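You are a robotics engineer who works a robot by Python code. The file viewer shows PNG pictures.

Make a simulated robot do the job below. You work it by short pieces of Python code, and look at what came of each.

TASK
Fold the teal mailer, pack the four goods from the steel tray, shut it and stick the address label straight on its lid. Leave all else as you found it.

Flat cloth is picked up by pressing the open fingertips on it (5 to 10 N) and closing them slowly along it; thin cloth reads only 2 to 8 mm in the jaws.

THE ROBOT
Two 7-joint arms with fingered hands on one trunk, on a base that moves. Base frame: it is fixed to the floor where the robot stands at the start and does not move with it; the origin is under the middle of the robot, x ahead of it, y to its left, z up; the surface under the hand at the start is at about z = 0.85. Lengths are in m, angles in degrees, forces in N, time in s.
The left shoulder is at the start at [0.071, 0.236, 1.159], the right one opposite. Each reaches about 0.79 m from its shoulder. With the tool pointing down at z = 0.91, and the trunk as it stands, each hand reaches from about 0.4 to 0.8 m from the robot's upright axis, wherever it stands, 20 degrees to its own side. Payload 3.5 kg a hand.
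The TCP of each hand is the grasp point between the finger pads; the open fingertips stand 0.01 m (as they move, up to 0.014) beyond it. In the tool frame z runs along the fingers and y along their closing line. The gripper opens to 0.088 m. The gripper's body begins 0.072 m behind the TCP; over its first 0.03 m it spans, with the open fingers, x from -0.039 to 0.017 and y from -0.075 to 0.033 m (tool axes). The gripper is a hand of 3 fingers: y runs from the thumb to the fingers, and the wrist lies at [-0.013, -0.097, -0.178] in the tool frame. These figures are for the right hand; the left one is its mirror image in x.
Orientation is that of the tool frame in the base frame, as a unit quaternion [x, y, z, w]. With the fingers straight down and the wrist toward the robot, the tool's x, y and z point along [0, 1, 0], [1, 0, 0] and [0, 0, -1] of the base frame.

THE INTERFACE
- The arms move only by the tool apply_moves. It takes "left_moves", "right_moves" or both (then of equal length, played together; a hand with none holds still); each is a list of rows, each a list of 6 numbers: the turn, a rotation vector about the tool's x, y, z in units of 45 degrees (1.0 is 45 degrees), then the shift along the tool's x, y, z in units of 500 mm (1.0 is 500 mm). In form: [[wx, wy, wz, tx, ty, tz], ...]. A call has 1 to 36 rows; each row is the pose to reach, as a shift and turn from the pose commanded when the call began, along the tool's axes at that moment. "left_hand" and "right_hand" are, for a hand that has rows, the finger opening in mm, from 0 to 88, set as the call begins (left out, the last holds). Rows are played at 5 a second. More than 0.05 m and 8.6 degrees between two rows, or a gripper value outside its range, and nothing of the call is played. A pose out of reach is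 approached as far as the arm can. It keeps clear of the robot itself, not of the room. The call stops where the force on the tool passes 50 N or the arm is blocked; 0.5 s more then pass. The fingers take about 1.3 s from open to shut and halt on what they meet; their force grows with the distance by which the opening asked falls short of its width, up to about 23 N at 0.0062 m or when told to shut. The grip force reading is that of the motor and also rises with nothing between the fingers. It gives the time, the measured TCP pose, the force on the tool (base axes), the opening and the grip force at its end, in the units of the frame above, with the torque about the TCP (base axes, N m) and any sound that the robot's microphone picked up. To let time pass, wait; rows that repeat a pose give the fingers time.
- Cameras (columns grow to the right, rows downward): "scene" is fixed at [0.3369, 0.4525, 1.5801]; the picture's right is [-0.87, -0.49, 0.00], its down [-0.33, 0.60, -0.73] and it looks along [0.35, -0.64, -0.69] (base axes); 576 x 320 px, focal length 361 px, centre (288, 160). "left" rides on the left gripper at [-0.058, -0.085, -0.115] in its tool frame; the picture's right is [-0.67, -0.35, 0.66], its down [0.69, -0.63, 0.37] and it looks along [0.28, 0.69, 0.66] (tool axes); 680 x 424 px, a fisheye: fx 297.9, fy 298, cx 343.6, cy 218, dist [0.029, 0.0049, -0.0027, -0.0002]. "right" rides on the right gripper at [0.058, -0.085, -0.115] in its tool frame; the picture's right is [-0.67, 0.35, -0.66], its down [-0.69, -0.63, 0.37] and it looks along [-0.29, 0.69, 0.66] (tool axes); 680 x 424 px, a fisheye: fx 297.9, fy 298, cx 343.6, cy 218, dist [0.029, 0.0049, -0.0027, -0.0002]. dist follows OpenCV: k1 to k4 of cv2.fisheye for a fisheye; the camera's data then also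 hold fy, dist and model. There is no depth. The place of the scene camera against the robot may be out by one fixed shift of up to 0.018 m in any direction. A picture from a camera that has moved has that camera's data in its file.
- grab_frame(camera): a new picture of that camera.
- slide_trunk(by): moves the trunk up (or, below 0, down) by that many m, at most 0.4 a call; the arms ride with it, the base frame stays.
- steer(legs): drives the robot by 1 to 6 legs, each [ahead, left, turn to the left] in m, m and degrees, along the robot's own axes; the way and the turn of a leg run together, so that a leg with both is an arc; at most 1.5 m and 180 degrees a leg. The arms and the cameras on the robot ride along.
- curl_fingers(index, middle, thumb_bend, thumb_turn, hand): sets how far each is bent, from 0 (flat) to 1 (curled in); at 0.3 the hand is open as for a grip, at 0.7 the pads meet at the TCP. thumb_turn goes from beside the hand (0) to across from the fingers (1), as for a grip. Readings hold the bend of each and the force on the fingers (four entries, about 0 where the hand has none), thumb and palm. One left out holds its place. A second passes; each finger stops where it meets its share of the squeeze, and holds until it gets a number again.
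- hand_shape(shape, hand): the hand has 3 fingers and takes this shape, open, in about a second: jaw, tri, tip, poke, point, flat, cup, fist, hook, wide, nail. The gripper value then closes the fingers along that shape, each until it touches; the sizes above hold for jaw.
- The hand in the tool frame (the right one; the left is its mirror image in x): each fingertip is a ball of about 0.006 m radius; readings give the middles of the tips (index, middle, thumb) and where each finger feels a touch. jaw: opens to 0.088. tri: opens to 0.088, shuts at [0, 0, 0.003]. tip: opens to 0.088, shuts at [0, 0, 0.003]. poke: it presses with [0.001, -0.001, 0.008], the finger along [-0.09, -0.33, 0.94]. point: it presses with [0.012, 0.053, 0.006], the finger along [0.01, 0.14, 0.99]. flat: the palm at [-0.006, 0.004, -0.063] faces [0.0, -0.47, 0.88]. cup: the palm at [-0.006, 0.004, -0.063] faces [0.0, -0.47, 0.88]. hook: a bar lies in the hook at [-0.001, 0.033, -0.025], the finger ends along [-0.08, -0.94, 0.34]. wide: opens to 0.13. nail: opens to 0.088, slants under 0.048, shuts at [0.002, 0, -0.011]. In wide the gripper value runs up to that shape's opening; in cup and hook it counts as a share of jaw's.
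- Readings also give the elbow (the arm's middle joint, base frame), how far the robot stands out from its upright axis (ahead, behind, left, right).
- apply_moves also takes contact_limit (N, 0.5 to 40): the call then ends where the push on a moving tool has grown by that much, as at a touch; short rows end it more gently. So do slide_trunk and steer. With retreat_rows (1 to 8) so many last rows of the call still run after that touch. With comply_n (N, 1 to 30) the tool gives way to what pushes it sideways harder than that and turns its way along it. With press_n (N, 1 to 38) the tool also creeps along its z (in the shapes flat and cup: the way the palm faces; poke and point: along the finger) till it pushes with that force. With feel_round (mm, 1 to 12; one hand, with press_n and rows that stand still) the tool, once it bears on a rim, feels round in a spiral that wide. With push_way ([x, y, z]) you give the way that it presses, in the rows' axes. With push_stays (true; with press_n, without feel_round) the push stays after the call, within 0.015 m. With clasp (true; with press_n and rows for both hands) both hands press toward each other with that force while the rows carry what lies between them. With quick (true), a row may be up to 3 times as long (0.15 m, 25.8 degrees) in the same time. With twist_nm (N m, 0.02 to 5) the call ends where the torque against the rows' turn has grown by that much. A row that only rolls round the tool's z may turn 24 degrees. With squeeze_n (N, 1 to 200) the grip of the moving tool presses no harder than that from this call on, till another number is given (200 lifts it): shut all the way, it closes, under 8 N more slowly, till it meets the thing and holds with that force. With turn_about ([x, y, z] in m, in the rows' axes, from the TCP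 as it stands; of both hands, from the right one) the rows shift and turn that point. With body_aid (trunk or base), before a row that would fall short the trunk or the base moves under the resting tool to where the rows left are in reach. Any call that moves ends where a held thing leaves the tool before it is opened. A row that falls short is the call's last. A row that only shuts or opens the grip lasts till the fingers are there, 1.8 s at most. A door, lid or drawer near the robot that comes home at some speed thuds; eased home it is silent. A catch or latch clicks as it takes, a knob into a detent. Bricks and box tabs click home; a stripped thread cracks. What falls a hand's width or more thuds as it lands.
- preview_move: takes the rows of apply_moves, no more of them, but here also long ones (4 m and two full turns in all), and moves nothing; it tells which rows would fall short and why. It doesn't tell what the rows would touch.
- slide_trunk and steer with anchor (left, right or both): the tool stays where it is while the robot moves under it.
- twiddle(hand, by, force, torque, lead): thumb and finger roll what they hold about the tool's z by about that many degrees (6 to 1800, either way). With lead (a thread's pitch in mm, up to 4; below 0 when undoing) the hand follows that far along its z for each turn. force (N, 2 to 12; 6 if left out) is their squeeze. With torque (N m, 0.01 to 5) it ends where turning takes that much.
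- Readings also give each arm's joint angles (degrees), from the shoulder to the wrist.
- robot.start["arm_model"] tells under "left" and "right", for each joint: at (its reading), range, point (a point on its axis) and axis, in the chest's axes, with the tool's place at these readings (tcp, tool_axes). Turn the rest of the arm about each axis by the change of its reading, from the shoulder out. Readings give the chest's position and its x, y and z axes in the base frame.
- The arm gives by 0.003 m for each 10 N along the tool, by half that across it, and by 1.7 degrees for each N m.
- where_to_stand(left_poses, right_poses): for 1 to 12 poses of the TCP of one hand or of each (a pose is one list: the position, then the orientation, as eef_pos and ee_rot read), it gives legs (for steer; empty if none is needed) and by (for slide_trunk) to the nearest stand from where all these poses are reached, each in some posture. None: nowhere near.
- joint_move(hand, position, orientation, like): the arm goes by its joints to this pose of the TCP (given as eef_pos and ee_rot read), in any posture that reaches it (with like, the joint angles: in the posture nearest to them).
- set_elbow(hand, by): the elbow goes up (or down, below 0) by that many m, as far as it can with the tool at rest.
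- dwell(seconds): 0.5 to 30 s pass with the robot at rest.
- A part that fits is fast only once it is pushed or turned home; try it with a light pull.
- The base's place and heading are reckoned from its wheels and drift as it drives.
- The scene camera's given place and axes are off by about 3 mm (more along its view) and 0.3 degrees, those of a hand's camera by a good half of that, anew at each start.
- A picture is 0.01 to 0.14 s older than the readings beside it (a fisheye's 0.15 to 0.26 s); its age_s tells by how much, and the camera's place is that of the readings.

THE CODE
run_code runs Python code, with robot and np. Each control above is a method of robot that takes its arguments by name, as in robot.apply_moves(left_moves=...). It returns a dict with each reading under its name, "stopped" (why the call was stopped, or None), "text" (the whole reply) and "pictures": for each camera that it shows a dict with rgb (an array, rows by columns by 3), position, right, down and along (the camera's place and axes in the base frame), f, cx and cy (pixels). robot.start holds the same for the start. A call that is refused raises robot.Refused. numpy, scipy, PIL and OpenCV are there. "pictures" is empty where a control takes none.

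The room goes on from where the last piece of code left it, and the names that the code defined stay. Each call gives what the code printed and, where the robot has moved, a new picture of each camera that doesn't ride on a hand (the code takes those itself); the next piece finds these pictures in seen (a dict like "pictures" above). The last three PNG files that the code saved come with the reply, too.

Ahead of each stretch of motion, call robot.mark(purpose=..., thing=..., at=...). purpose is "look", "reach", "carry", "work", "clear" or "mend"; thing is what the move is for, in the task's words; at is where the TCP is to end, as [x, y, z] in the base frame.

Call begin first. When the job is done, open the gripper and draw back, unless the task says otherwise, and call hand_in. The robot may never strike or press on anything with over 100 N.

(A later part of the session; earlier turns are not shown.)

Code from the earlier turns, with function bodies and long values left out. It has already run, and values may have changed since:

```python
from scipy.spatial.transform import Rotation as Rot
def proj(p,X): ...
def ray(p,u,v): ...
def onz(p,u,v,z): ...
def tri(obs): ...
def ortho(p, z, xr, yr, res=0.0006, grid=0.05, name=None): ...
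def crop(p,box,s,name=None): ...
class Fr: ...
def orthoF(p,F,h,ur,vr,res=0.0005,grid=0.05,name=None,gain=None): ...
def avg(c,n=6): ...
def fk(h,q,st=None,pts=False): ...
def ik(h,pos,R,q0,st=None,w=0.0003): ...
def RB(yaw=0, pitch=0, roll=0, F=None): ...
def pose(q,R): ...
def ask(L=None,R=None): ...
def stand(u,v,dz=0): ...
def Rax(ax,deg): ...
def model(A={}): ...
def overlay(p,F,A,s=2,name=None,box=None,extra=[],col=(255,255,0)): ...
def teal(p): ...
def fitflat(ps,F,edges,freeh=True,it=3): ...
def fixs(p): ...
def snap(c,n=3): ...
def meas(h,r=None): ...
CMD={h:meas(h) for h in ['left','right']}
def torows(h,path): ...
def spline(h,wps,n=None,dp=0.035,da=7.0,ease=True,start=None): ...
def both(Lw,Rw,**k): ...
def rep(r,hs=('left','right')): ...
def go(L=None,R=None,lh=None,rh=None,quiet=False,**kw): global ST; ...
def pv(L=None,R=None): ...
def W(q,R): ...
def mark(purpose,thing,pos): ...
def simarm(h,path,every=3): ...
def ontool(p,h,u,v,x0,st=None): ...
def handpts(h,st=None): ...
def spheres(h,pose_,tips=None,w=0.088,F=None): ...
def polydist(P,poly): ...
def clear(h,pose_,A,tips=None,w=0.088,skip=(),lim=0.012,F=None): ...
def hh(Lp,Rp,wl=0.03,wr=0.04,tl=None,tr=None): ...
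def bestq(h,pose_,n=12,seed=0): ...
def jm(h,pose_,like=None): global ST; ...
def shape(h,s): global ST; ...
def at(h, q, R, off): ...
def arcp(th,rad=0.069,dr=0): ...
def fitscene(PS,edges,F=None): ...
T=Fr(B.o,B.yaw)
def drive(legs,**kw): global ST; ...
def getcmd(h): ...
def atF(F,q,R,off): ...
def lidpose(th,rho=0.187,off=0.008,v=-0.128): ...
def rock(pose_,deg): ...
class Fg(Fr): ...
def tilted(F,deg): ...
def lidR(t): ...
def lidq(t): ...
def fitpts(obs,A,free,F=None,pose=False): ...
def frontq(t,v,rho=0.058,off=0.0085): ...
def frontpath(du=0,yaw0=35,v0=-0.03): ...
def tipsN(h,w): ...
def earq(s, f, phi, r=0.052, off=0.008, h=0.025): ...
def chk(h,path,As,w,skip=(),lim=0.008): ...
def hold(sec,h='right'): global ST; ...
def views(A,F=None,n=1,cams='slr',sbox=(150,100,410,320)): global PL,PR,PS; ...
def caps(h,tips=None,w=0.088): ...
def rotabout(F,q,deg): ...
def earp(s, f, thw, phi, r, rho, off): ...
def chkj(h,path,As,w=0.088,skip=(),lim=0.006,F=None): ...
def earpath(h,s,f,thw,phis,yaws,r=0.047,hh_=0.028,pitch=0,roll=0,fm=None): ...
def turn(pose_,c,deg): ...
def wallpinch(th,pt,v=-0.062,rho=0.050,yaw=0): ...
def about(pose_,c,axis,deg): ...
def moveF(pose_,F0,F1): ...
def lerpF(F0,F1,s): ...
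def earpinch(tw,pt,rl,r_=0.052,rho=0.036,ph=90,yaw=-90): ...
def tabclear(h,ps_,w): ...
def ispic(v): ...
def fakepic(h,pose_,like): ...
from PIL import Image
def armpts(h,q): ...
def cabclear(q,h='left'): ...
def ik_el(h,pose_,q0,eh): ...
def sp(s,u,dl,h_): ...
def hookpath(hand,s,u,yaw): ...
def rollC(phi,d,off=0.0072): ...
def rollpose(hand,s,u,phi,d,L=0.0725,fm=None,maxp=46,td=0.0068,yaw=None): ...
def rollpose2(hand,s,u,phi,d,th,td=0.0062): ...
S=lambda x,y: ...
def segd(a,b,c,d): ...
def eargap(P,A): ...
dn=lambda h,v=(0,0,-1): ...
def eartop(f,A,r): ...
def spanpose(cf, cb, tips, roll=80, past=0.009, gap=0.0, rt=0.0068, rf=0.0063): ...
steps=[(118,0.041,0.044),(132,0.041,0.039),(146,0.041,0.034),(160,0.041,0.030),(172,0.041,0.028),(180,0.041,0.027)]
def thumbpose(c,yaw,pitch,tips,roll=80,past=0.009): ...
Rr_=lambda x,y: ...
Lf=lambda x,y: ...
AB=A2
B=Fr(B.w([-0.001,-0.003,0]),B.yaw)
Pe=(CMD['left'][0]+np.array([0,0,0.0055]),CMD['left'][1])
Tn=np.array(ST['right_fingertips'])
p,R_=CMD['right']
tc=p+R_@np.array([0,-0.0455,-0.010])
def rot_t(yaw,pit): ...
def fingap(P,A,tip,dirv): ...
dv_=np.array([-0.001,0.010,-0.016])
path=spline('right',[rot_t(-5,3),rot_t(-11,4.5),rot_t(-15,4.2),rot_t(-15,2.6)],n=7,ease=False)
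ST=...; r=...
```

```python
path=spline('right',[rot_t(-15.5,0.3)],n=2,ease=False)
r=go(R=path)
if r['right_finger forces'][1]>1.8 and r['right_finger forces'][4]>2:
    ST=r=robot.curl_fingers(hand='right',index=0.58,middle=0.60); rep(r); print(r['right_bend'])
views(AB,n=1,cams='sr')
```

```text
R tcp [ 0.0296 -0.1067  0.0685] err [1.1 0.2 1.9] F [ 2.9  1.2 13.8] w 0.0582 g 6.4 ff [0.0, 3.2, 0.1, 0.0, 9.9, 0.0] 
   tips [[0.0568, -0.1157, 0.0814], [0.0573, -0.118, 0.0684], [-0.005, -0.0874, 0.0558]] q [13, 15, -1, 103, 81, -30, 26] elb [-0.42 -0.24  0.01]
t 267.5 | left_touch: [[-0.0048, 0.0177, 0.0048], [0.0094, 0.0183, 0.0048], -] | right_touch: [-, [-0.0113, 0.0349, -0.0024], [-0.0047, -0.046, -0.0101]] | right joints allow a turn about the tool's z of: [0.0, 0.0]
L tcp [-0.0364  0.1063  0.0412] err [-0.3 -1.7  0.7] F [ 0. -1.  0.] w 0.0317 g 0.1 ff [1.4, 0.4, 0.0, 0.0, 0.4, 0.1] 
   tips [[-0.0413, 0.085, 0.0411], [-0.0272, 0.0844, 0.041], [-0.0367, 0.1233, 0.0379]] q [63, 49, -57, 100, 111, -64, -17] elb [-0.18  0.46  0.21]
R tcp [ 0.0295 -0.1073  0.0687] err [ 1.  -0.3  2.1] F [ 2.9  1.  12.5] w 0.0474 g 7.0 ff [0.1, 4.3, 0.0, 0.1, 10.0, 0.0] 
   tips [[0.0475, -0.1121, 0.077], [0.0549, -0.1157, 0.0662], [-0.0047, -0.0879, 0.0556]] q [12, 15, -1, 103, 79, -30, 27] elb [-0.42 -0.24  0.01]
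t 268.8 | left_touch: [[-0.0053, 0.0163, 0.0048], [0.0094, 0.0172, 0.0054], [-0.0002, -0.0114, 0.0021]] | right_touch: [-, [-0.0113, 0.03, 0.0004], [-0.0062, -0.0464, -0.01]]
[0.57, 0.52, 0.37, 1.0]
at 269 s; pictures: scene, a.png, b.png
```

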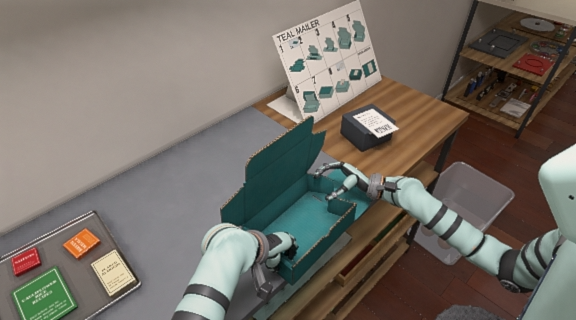

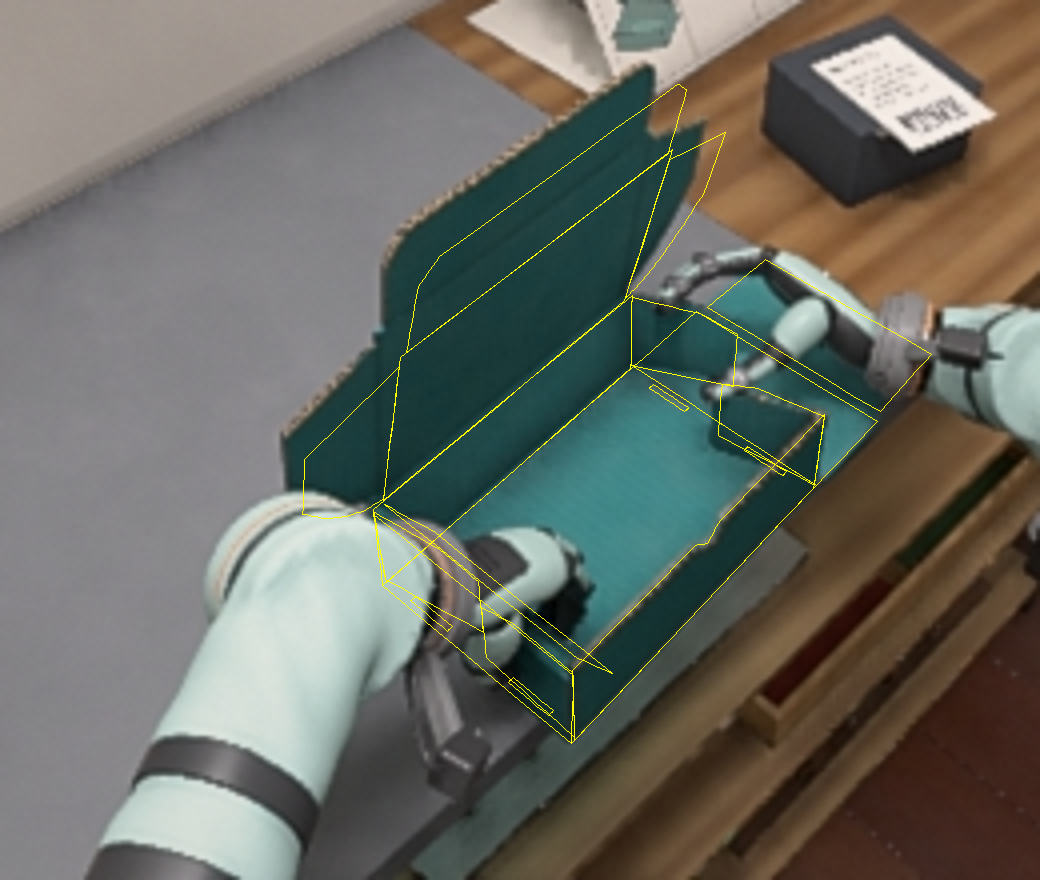

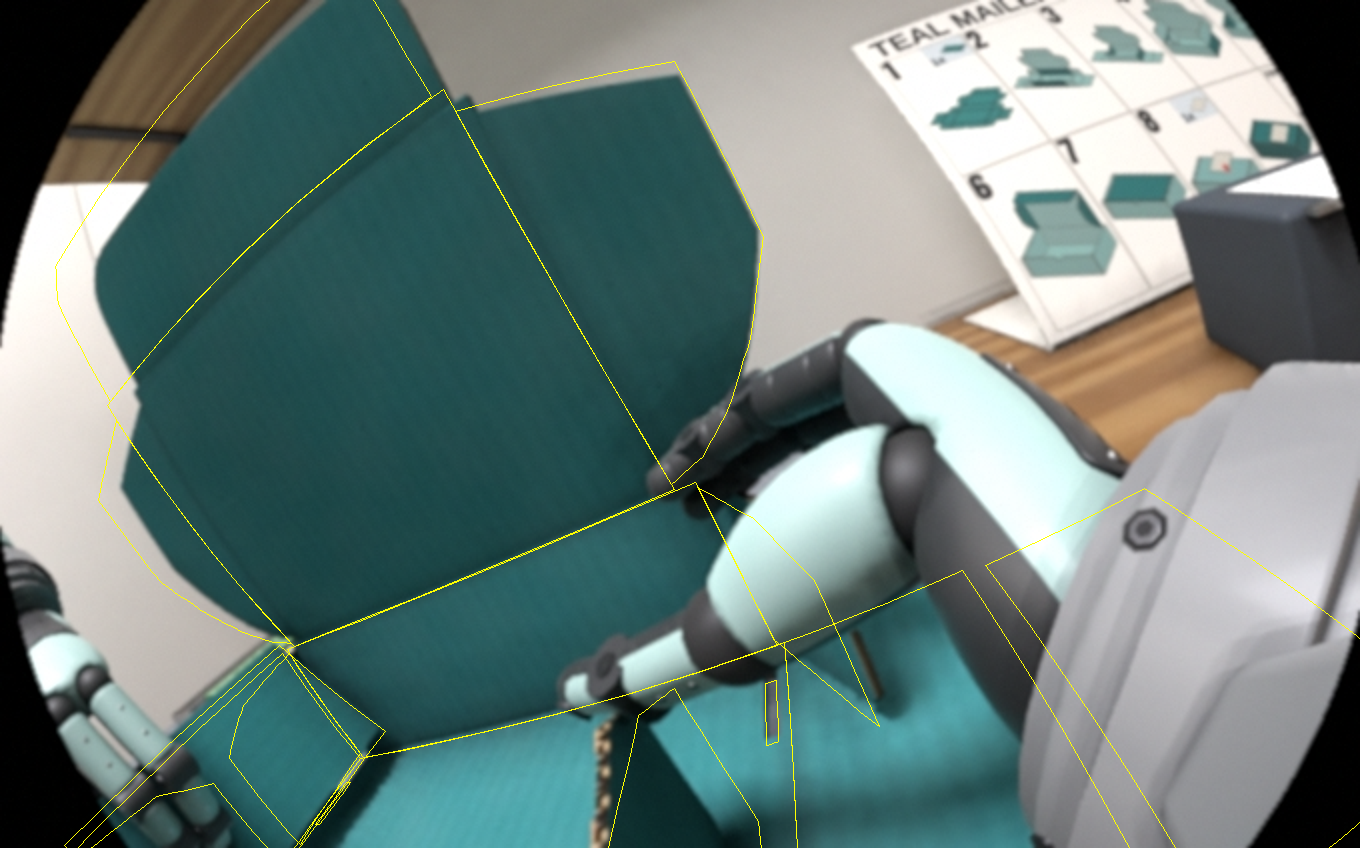

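```python
AB.update(back=83.5)
RP=[]
for ph,d,th in steps:
    P,L_,pt=rollpose2('left',1,-0.036,ph,d,th+0.003,td=0.0068); RP.append((P,L_))
mark('work','teal mailer left inner wall',RP[4][0][0])
r=go(L=spline('left',[RP[3][0]],n=2,ease=False),lh=round(RP[3][1]*1000-14),contact_limit=14)
if not r['stopped'] and max(r['left_finger forces'])<7:
    r=go(L=spline('left',[RP[4][0]],n=3,ease=False),lh=round(RP[4][1]*1000-14),contact_limit=14)
rep(ST,['right'])
AB.update(sL=90,iL=165,cL=65)
views(AB,n=1)
```

```text
L tcp [-0.0383  0.1046  0.0366] err [-1.3  0.8 -0.2] F [-1.2  2.1  1.1] w 0.02 g 10.0 ff [7.2, 2.4, 0.0, 0.1, 12.6, 0.1] 
   tips [[-0.0429, 0.0909, 0.0344], [-0.0293, 0.0892, 0.0348], [-0.0387, 0.1121, 0.0362]] q [67, 48, -60, 99, 109, -67, -11] elb [-0.17  0.45  0.22]
t 269.7 | left_touch: [[-0.0047, 0.011, 0.0028], [0.0087, 0.0109, 0.0022], [-0.0008, -0.0051, 0.0]] | right_touch: [-, [-0.0118, 0.0332, -0.0027], [-0.0066, -0.049, -0.0019]] | left joints allow a turn about the tool's z of: [110.0, -120.0]
R tcp [ 0.0285 -0.1066  0.0697] err [-0.   0.4  3.1] F [ 0.9 -0.2 11.1] w 0.0505 g 7.0 ff [0.1, 3.6, 0.0, 0.1, 9.8, 0.0] 
   tips [[0.0464, -0.1114, 0.0781], [0.0542, -0.115, 0.068], [-0.0098, -0.0868, 0.0546]] q [12, 15, -1, 103, 79, -30, 27] elb [-0.42 -0.24  0.01]
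t 269.7 | left_touch: [[-0.0047, 0.011, 0.0028], [0.0087, 0.0109, 0.0022], [-0.0008, -0.0051, 0.0]] | right_touch: [-, [-0.0118, 0.0332, -0.0027], [-0.0066, -0.049, -0.0019]] | left joints allow a turn about the tool's z of: [110.0, -120.0]
at 270 s; pictures: scene, a.png, b.png, c.png
```

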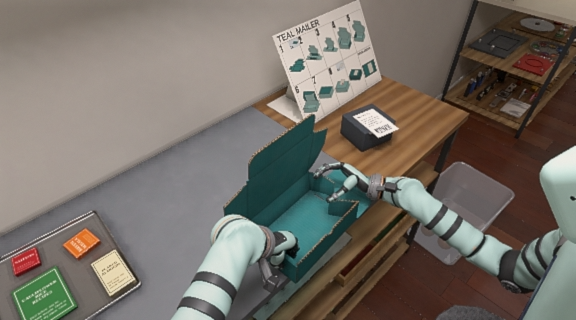

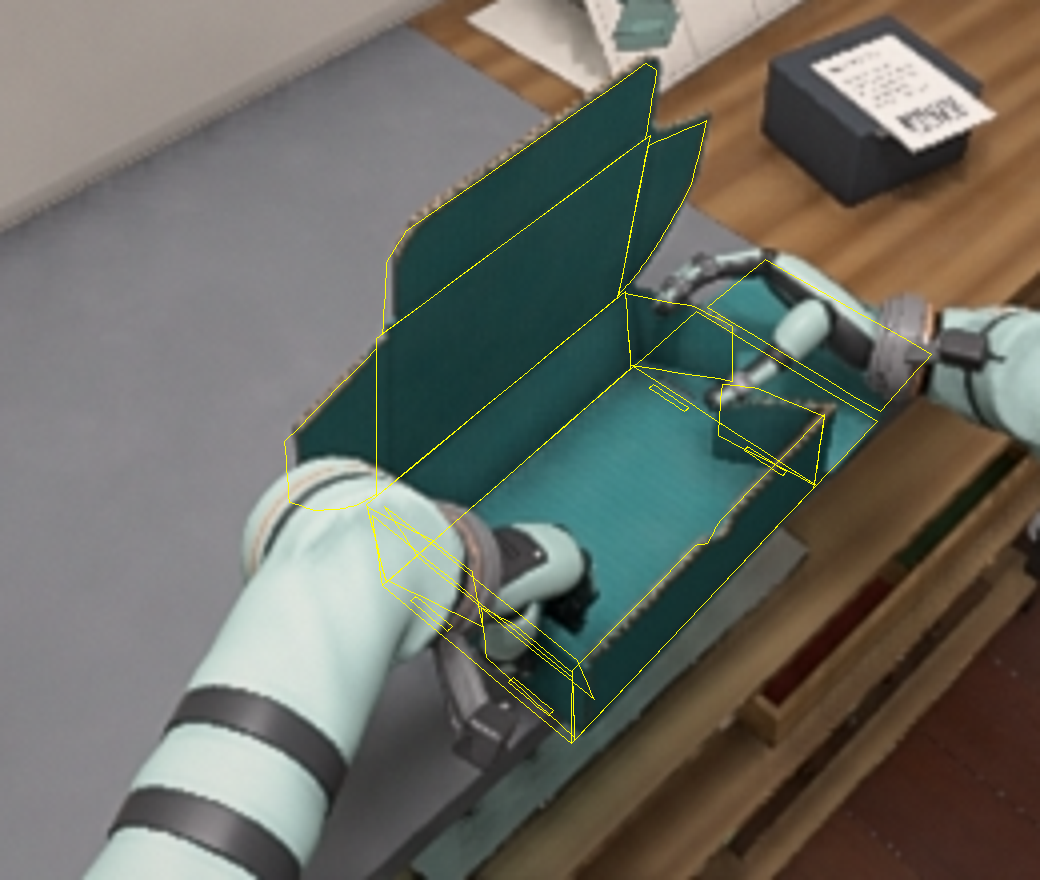

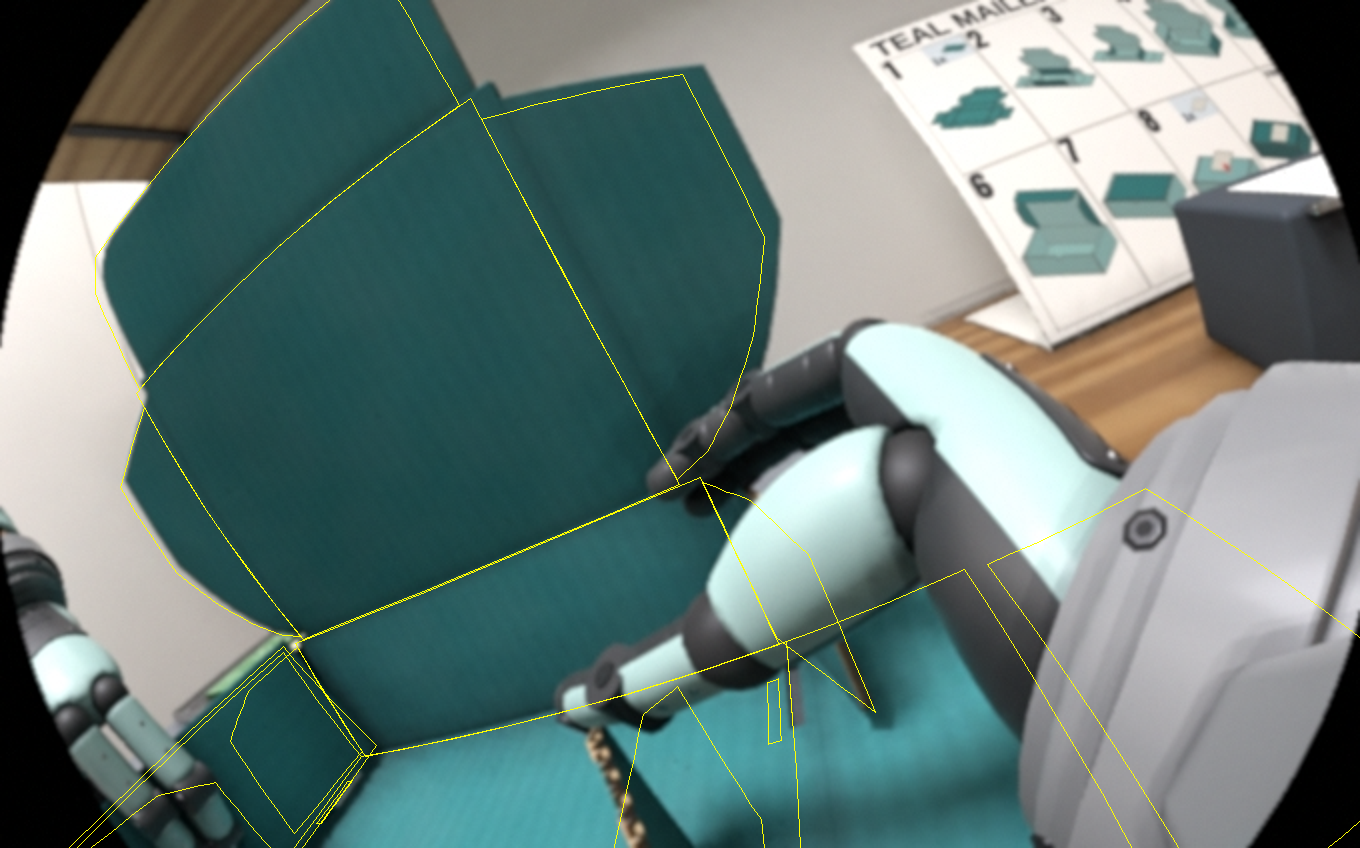

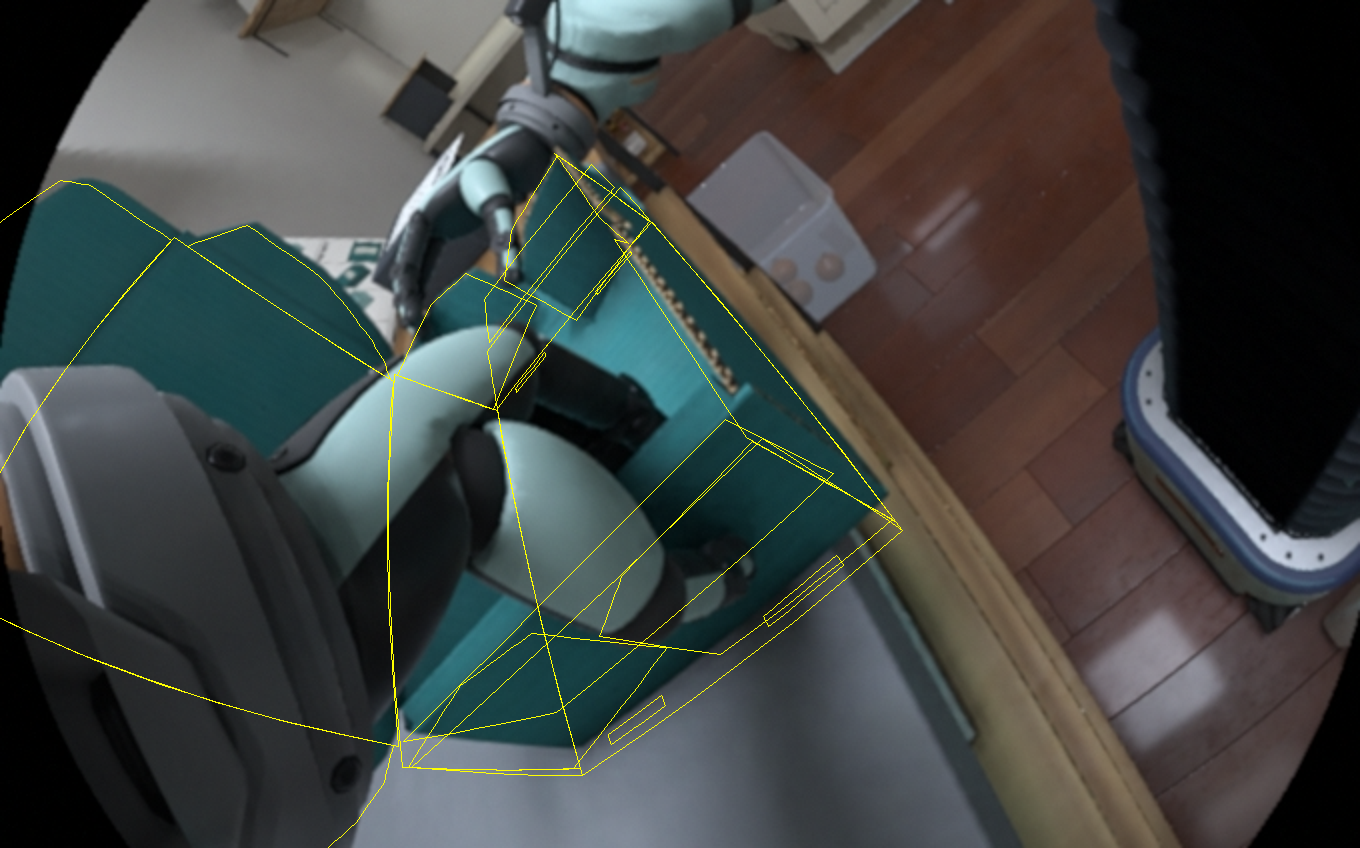

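```python
PS=snap('scene',5); PR=snap('right',3); PL=snap('left',2)
r=robot.preview_move(left_moves=[[0]*6]); print(r['text'])
crop(PS,(190,100,390,300),6,'a.png'); Image.fromarray(np.clip(255*(np.array(crop(PR,(40,280,260,424),5))/255.)**0.6,0,255).astype(np.uint8)).save('b.png'); crop(PL,(170,60,490,424),3.5,'c.png')
```

```text
every row is in reach
left fingertips at the last pose, as now bent (base frame): [[0.538, 0.096, 0.887], [0.55, 0.092, 0.887], [0.545, 0.117, 0.889]]
at 270 s; pictures: scene, a.png, b.png, c.png
```

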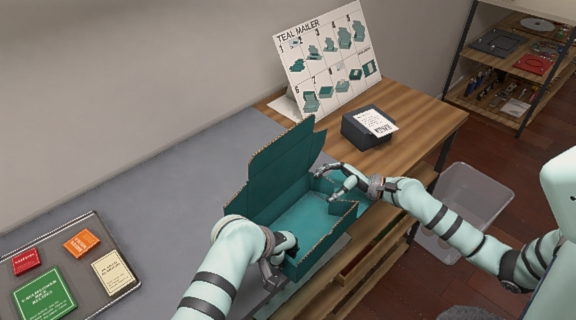

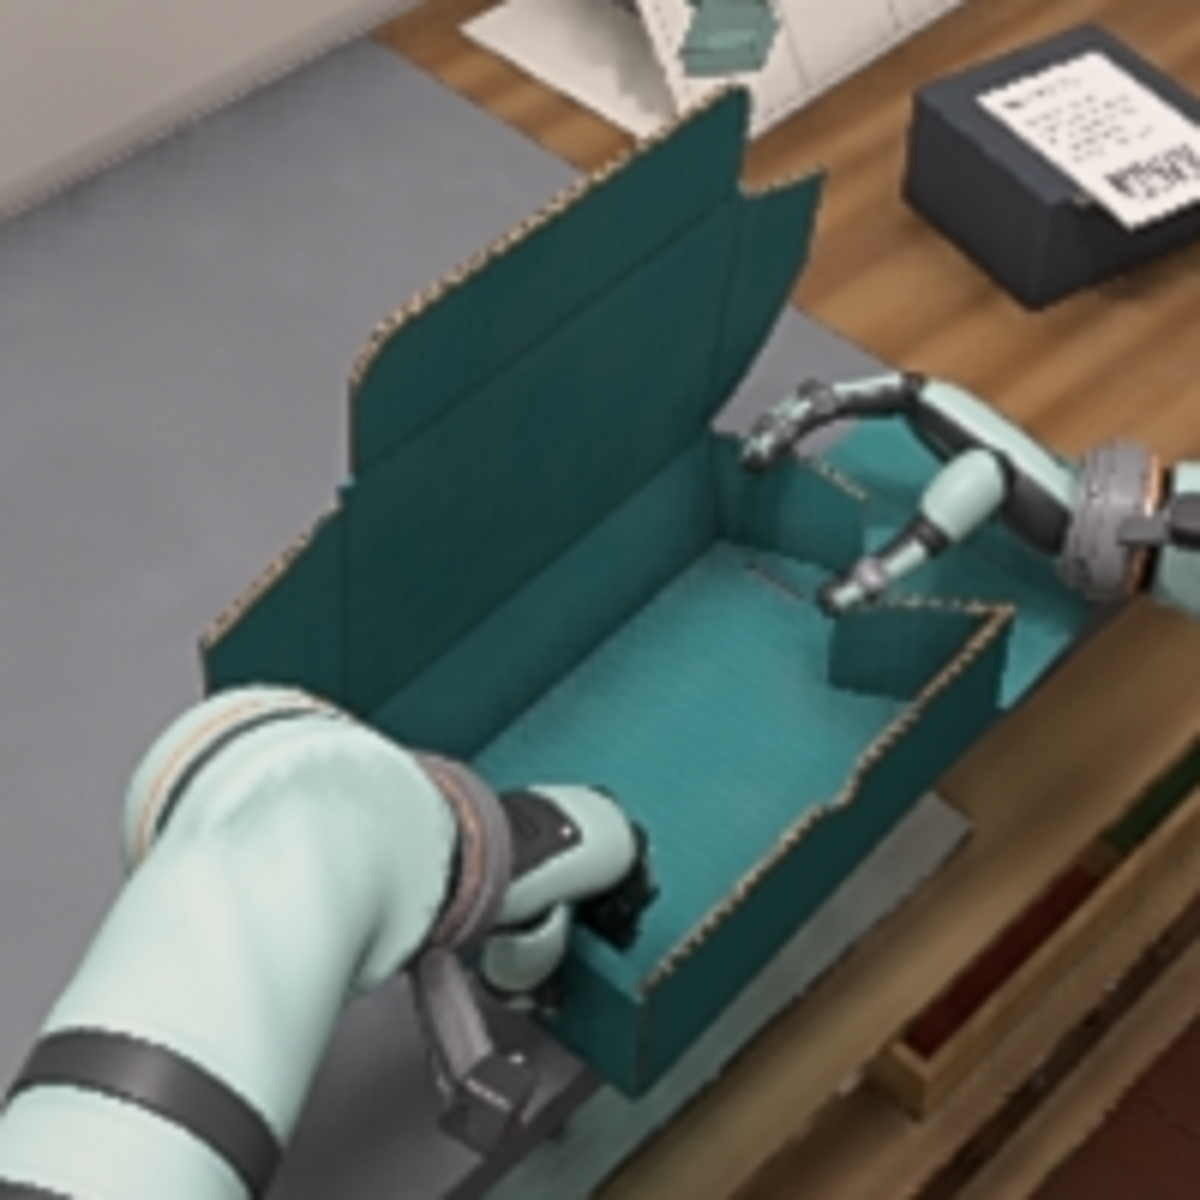

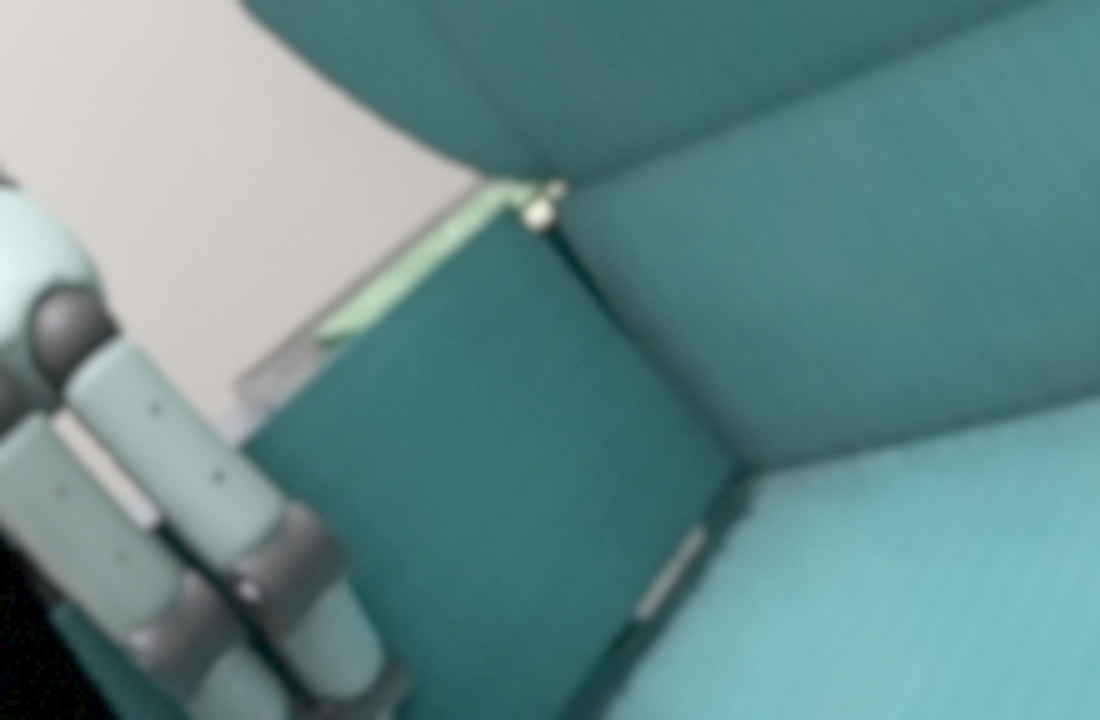

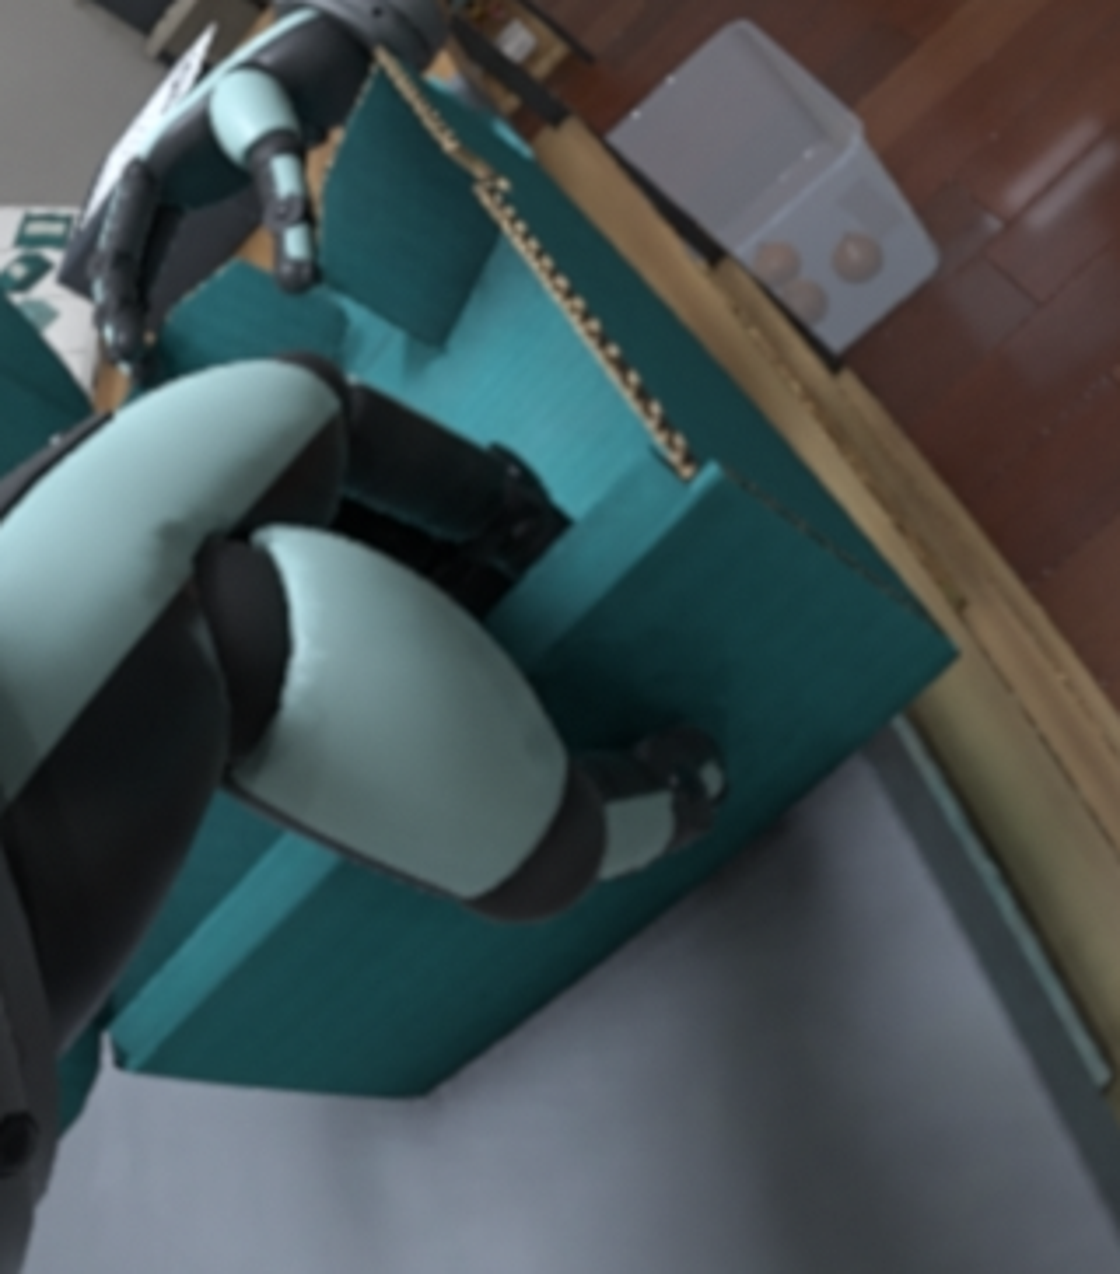

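```python
Rr_=lambda x,y:(40+x/5,280+y/5); Lf=lambda x,y:(170+x/3.5,60+y/3.5)
obs=[(PS,'base',1,*S(722,540)),(PS,'base',3,*S(637,1100)),(PS,'base',0,*S(1000,718)),(PS,'front',5,*S(645,988)),(PS,'front',1,*S(1008,610)),(PS,'back',1,*S(712,430)),
(PS,'beR',2,*S(868,497)),(PS,'flR',5,*S(826,172)),(PS,'flL',5,*S(202,640)),(PS,'lid',1,*S(744,192)),(PS,'feR',1,*S(830,682)),
(PR,'iL',2,*Rr_(735,465)),(PR,'iL',3,*Rr_(508,200)),(PR,'back',2,*Rr_(565,190)),
(PL,'base',3,*Lf(958,652)),(PL,'base',2,*Lf(428,1097)),(PL,'front',1,*Lf(380,55)),(PL,'front',5,*Lf(692,475)),(PL,'feR',1,*Lf(440,350)),(PL,'sL',1,*Lf(717,463)),(PL,'sL',2,*Lf(135,1070)),(PL,'iL',0,*Lf(650,450))]
A2,F2=fitpts(obs,AB,['front','back','lid','beR','feR','sL','iL','cL'],pose=True)
B=F2; AB=A2
print(T.l(B.o),B.yaw-T.yaw); rep(ST)
overlay(PS,B,AB,4,'a.png',box=(150,100,410,320));overlay(PL,B,AB,2,'c.png');overlay(PR,B,AB,5,'b.png',box=(40,280,260,424))
```

```text
{'front': np.float64(92.6), 'back': np.float64(82.3), 'lid': np.float64(13.4), 'beR': np.float64(75.4), 'feR': np.float64(115.3), 'sL': np.float64(91.9), 'iL': np.float64(167.9), 'cL': np.float64(25.4), 'du': np.float64(-2.4), 'dv': np.float64(-9.3), 'dyaw': np.float64(0.3)} res mm [2. 0. 2. 1. 1. 1. 1. 1. 2. 0. 0. 1. 2. 1. 1. 2. 1. 1. 0. 2. 2. 0. 0. 0.
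 0. 0. 1. 3. 1. 2. 2. 2. 2. 2. 0. 2. 0. 1. 1. 1. 2. 0. 1. 0.]
[-0.13375398 -0.0397433   0.        ] 3.9025762808891873
L tcp [-0.0353  0.1141  0.0366] err [-1.3  0.8 -0.2] F [-1.2  2.1  1.1] w 0.02 g 10.0 ff [7.2, 2.4, 0.0, 0.1, 12.6, 0.1] 
   tips [[-0.04, 0.1004, 0.0344], [-0.0264, 0.0986, 0.0348], [-0.0356, 0.1216, 0.0362]] q [67, 48, -60, 99, 109, -67, -11] elb [-0.17  0.46  0.22]
R tcp [ 0.0302 -0.0975  0.0697] err [-0.   0.4  3.1] F [ 0.9 -0.2 11.1] w 0.0505 g 7.0 ff [0.1, 3.6, 0.0, 0.1, 9.8, 0.0] 
   tips [[0.0482, -0.1025, 0.0781], [0.056, -0.1061, 0.068], [-0.0079, -0.0775, 0.0546]] q [12, 15, -1, 103, 79, -30, 27] elb [-0.42 -0.23  0.01]
t 269.7 | left_touch: [[-0.0047, 0.011, 0.0028], [0.0087, 0.0109, 0.0022], [-0.0008, -0.0051, 0.0]] | right_touch: [-, [-0.0118, 0.0332, -0.0027], [-0.0066, -0.049, -0.0019]] | left joints allow a turn about the tool's z of: [110.0, -120.0]
at 270 s; pictures: a.png, c.png, b.png
```

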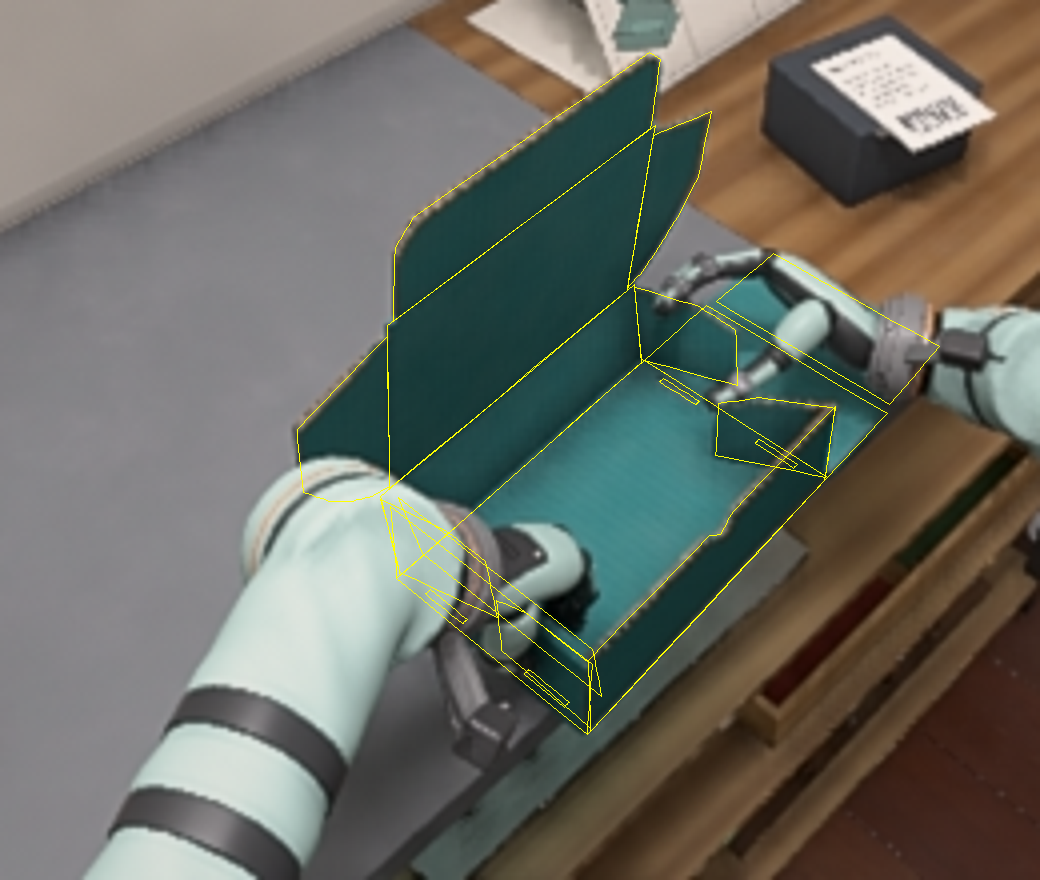

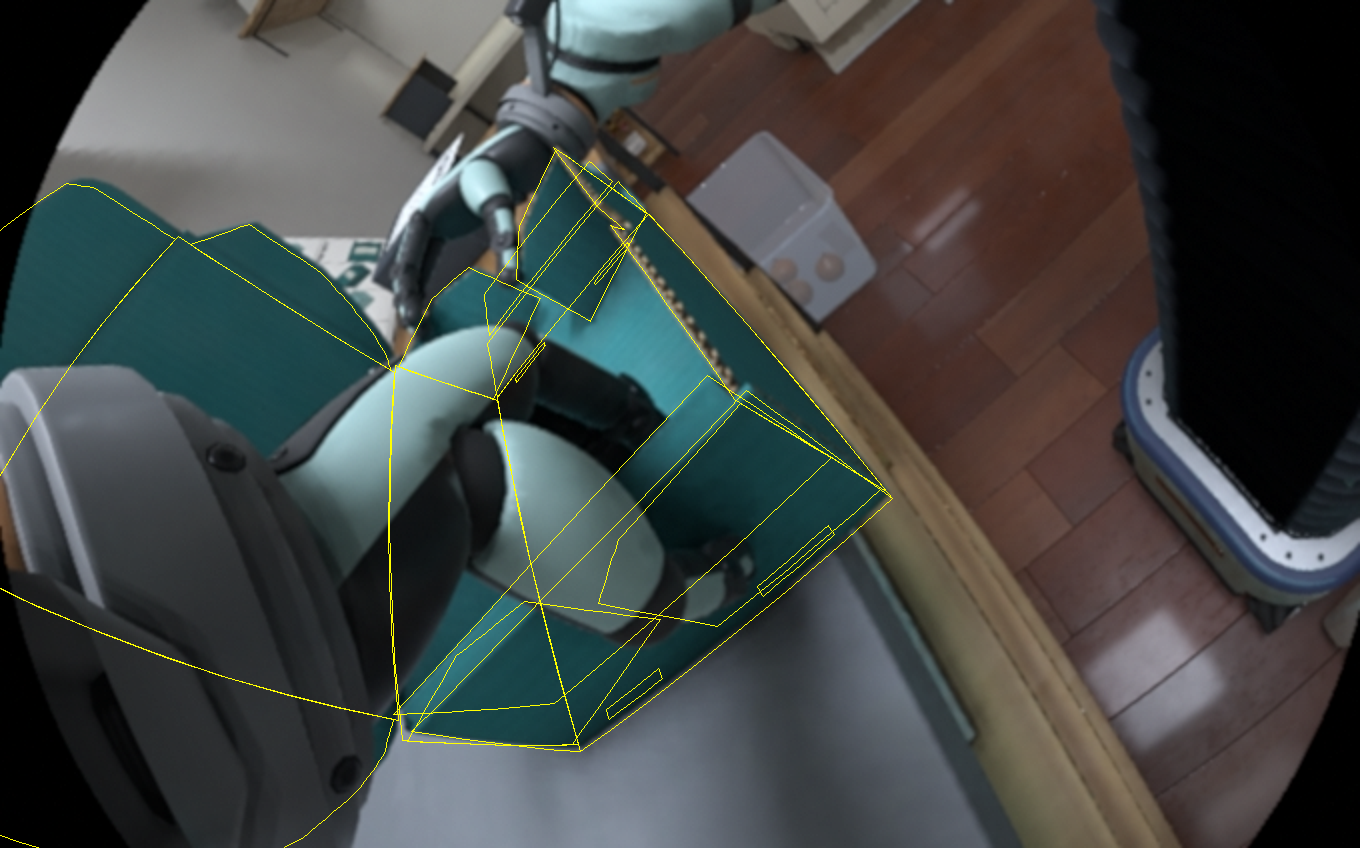

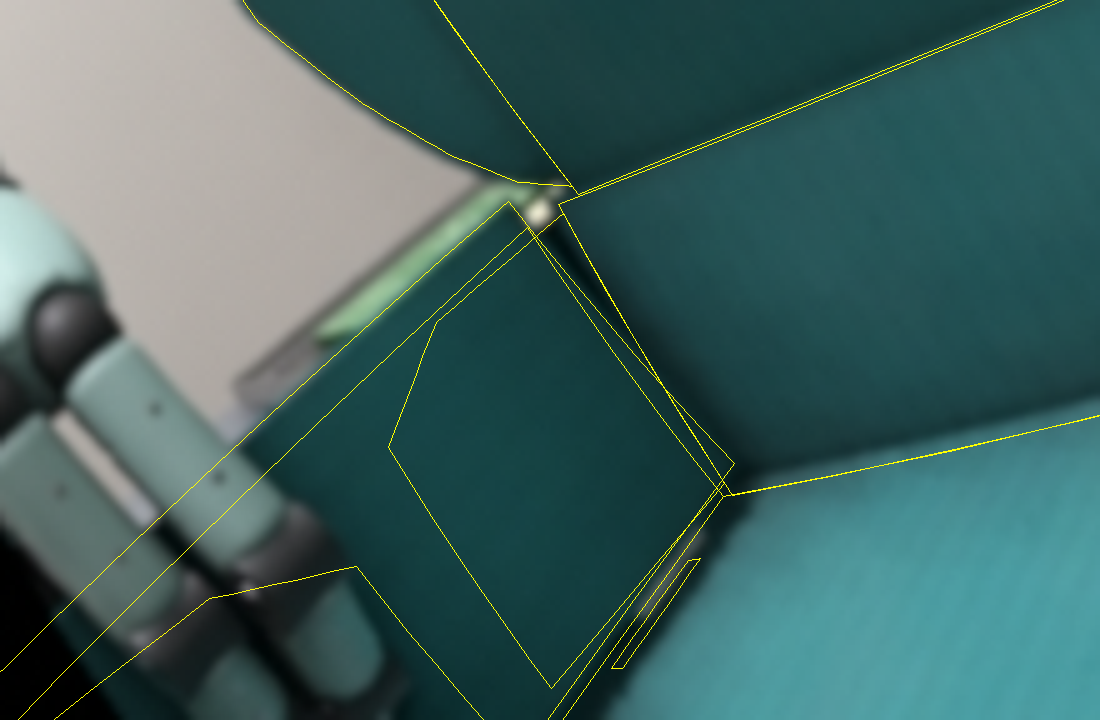

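```python
getcmd('left'); p,R_=CMD['left']; print((B.R.T@R_).round(3),B.l(p))
Pd=(B.w([-0.034,0.1125,0.014]),RB(-90,0))
print(clear('left',Pd,dict(AB,cL=50,iL=178),w=0.01,lim=0.004))
mark('work','teal mailer left inner wall',Pd[0])
r=go(L=spline('left',[Pd],n=6,ease=False),lh=17,contact_limit=22); rep(ST,['right'])
views(AB,n=1,cams='sl'); PR=snap('right',2); Image.fromarray(np.clip(255*(np.array(crop(PR,(40,280,260,424),5))/255.)**0.6,0,255).astype(np.uint8)).save('b.png')
```

```text
left cmd-meas [ 1.2 -1.   0.6]
[[ 1.    -0.004 -0.002]
 [-0.004 -1.    -0.004]
 [-0.002  0.004 -1.   ]] [-0.03411564  0.11310693  0.03717189]
{'feL/f0tip': 3, 'feL/f1tip': 2, 'sL/thtip': 2, 'iL/f0tip': -1, 'iL/f1tip': -1, 'iL/palm': 1}
L tcp [-0.033   0.1119  0.0157] err [ 1.  -0.6  1.7] F [0.2 2.4 4.6] w 0.0186 g 10.9 ff [3.0, 0.7, 0.0, 0.1, 6.3, 0.1] 
   tips [[-0.0382, 0.0964, 0.0124], [-0.024, 0.0965, 0.0138], [-0.0331, 0.1228, 0.014]] q [65, 46, -61, 98, 107, -66, -13] elb [-0.17  0.46  0.21]
t 271.4 | left_touch: [[-0.0054, 0.0117, 0.0025], [0.0092, 0.0098, 0.0027], [0.0002, -0.0067, 0.0021]] | right_touch: [-, [-0.0124, 0.0333, -0.002], [-0.0064, -0.0489, -0.0021]] | left joints allow a turn about the tool's z of: [230.0, -120.0]
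R tcp [ 0.0304 -0.0976  0.0696] err [0.1 0.3 3. ] F [ 0.9  0.5 10.9] w 0.0503 g 7.0 ff [0.0, 3.7, 0.0, 0.0, 9.4, 0.0] 
   tips [[0.0483, -0.1025, 0.078], [0.0561, -0.1061, 0.0679], [-0.0073, -0.0777, 0.0555]] q [12, 15, -1, 103, 79, -30, 27] elb [-0.42 -0.23  0.01]
t 271.4 | left_touch: [[-0.0054, 0.0117, 0.0025], [0.0092, 0.0098, 0.0027], [0.0002, -0.0067, 0.0021]] | right_touch: [-, [-0.0124, 0.0333, -0.002], [-0.0064, -0.0489, -0.0021]] | left joints allow a turn about the tool's z of: [230.0, -120.0]
at 272 s; pictures: scene, a.png, c.png, b.png
```

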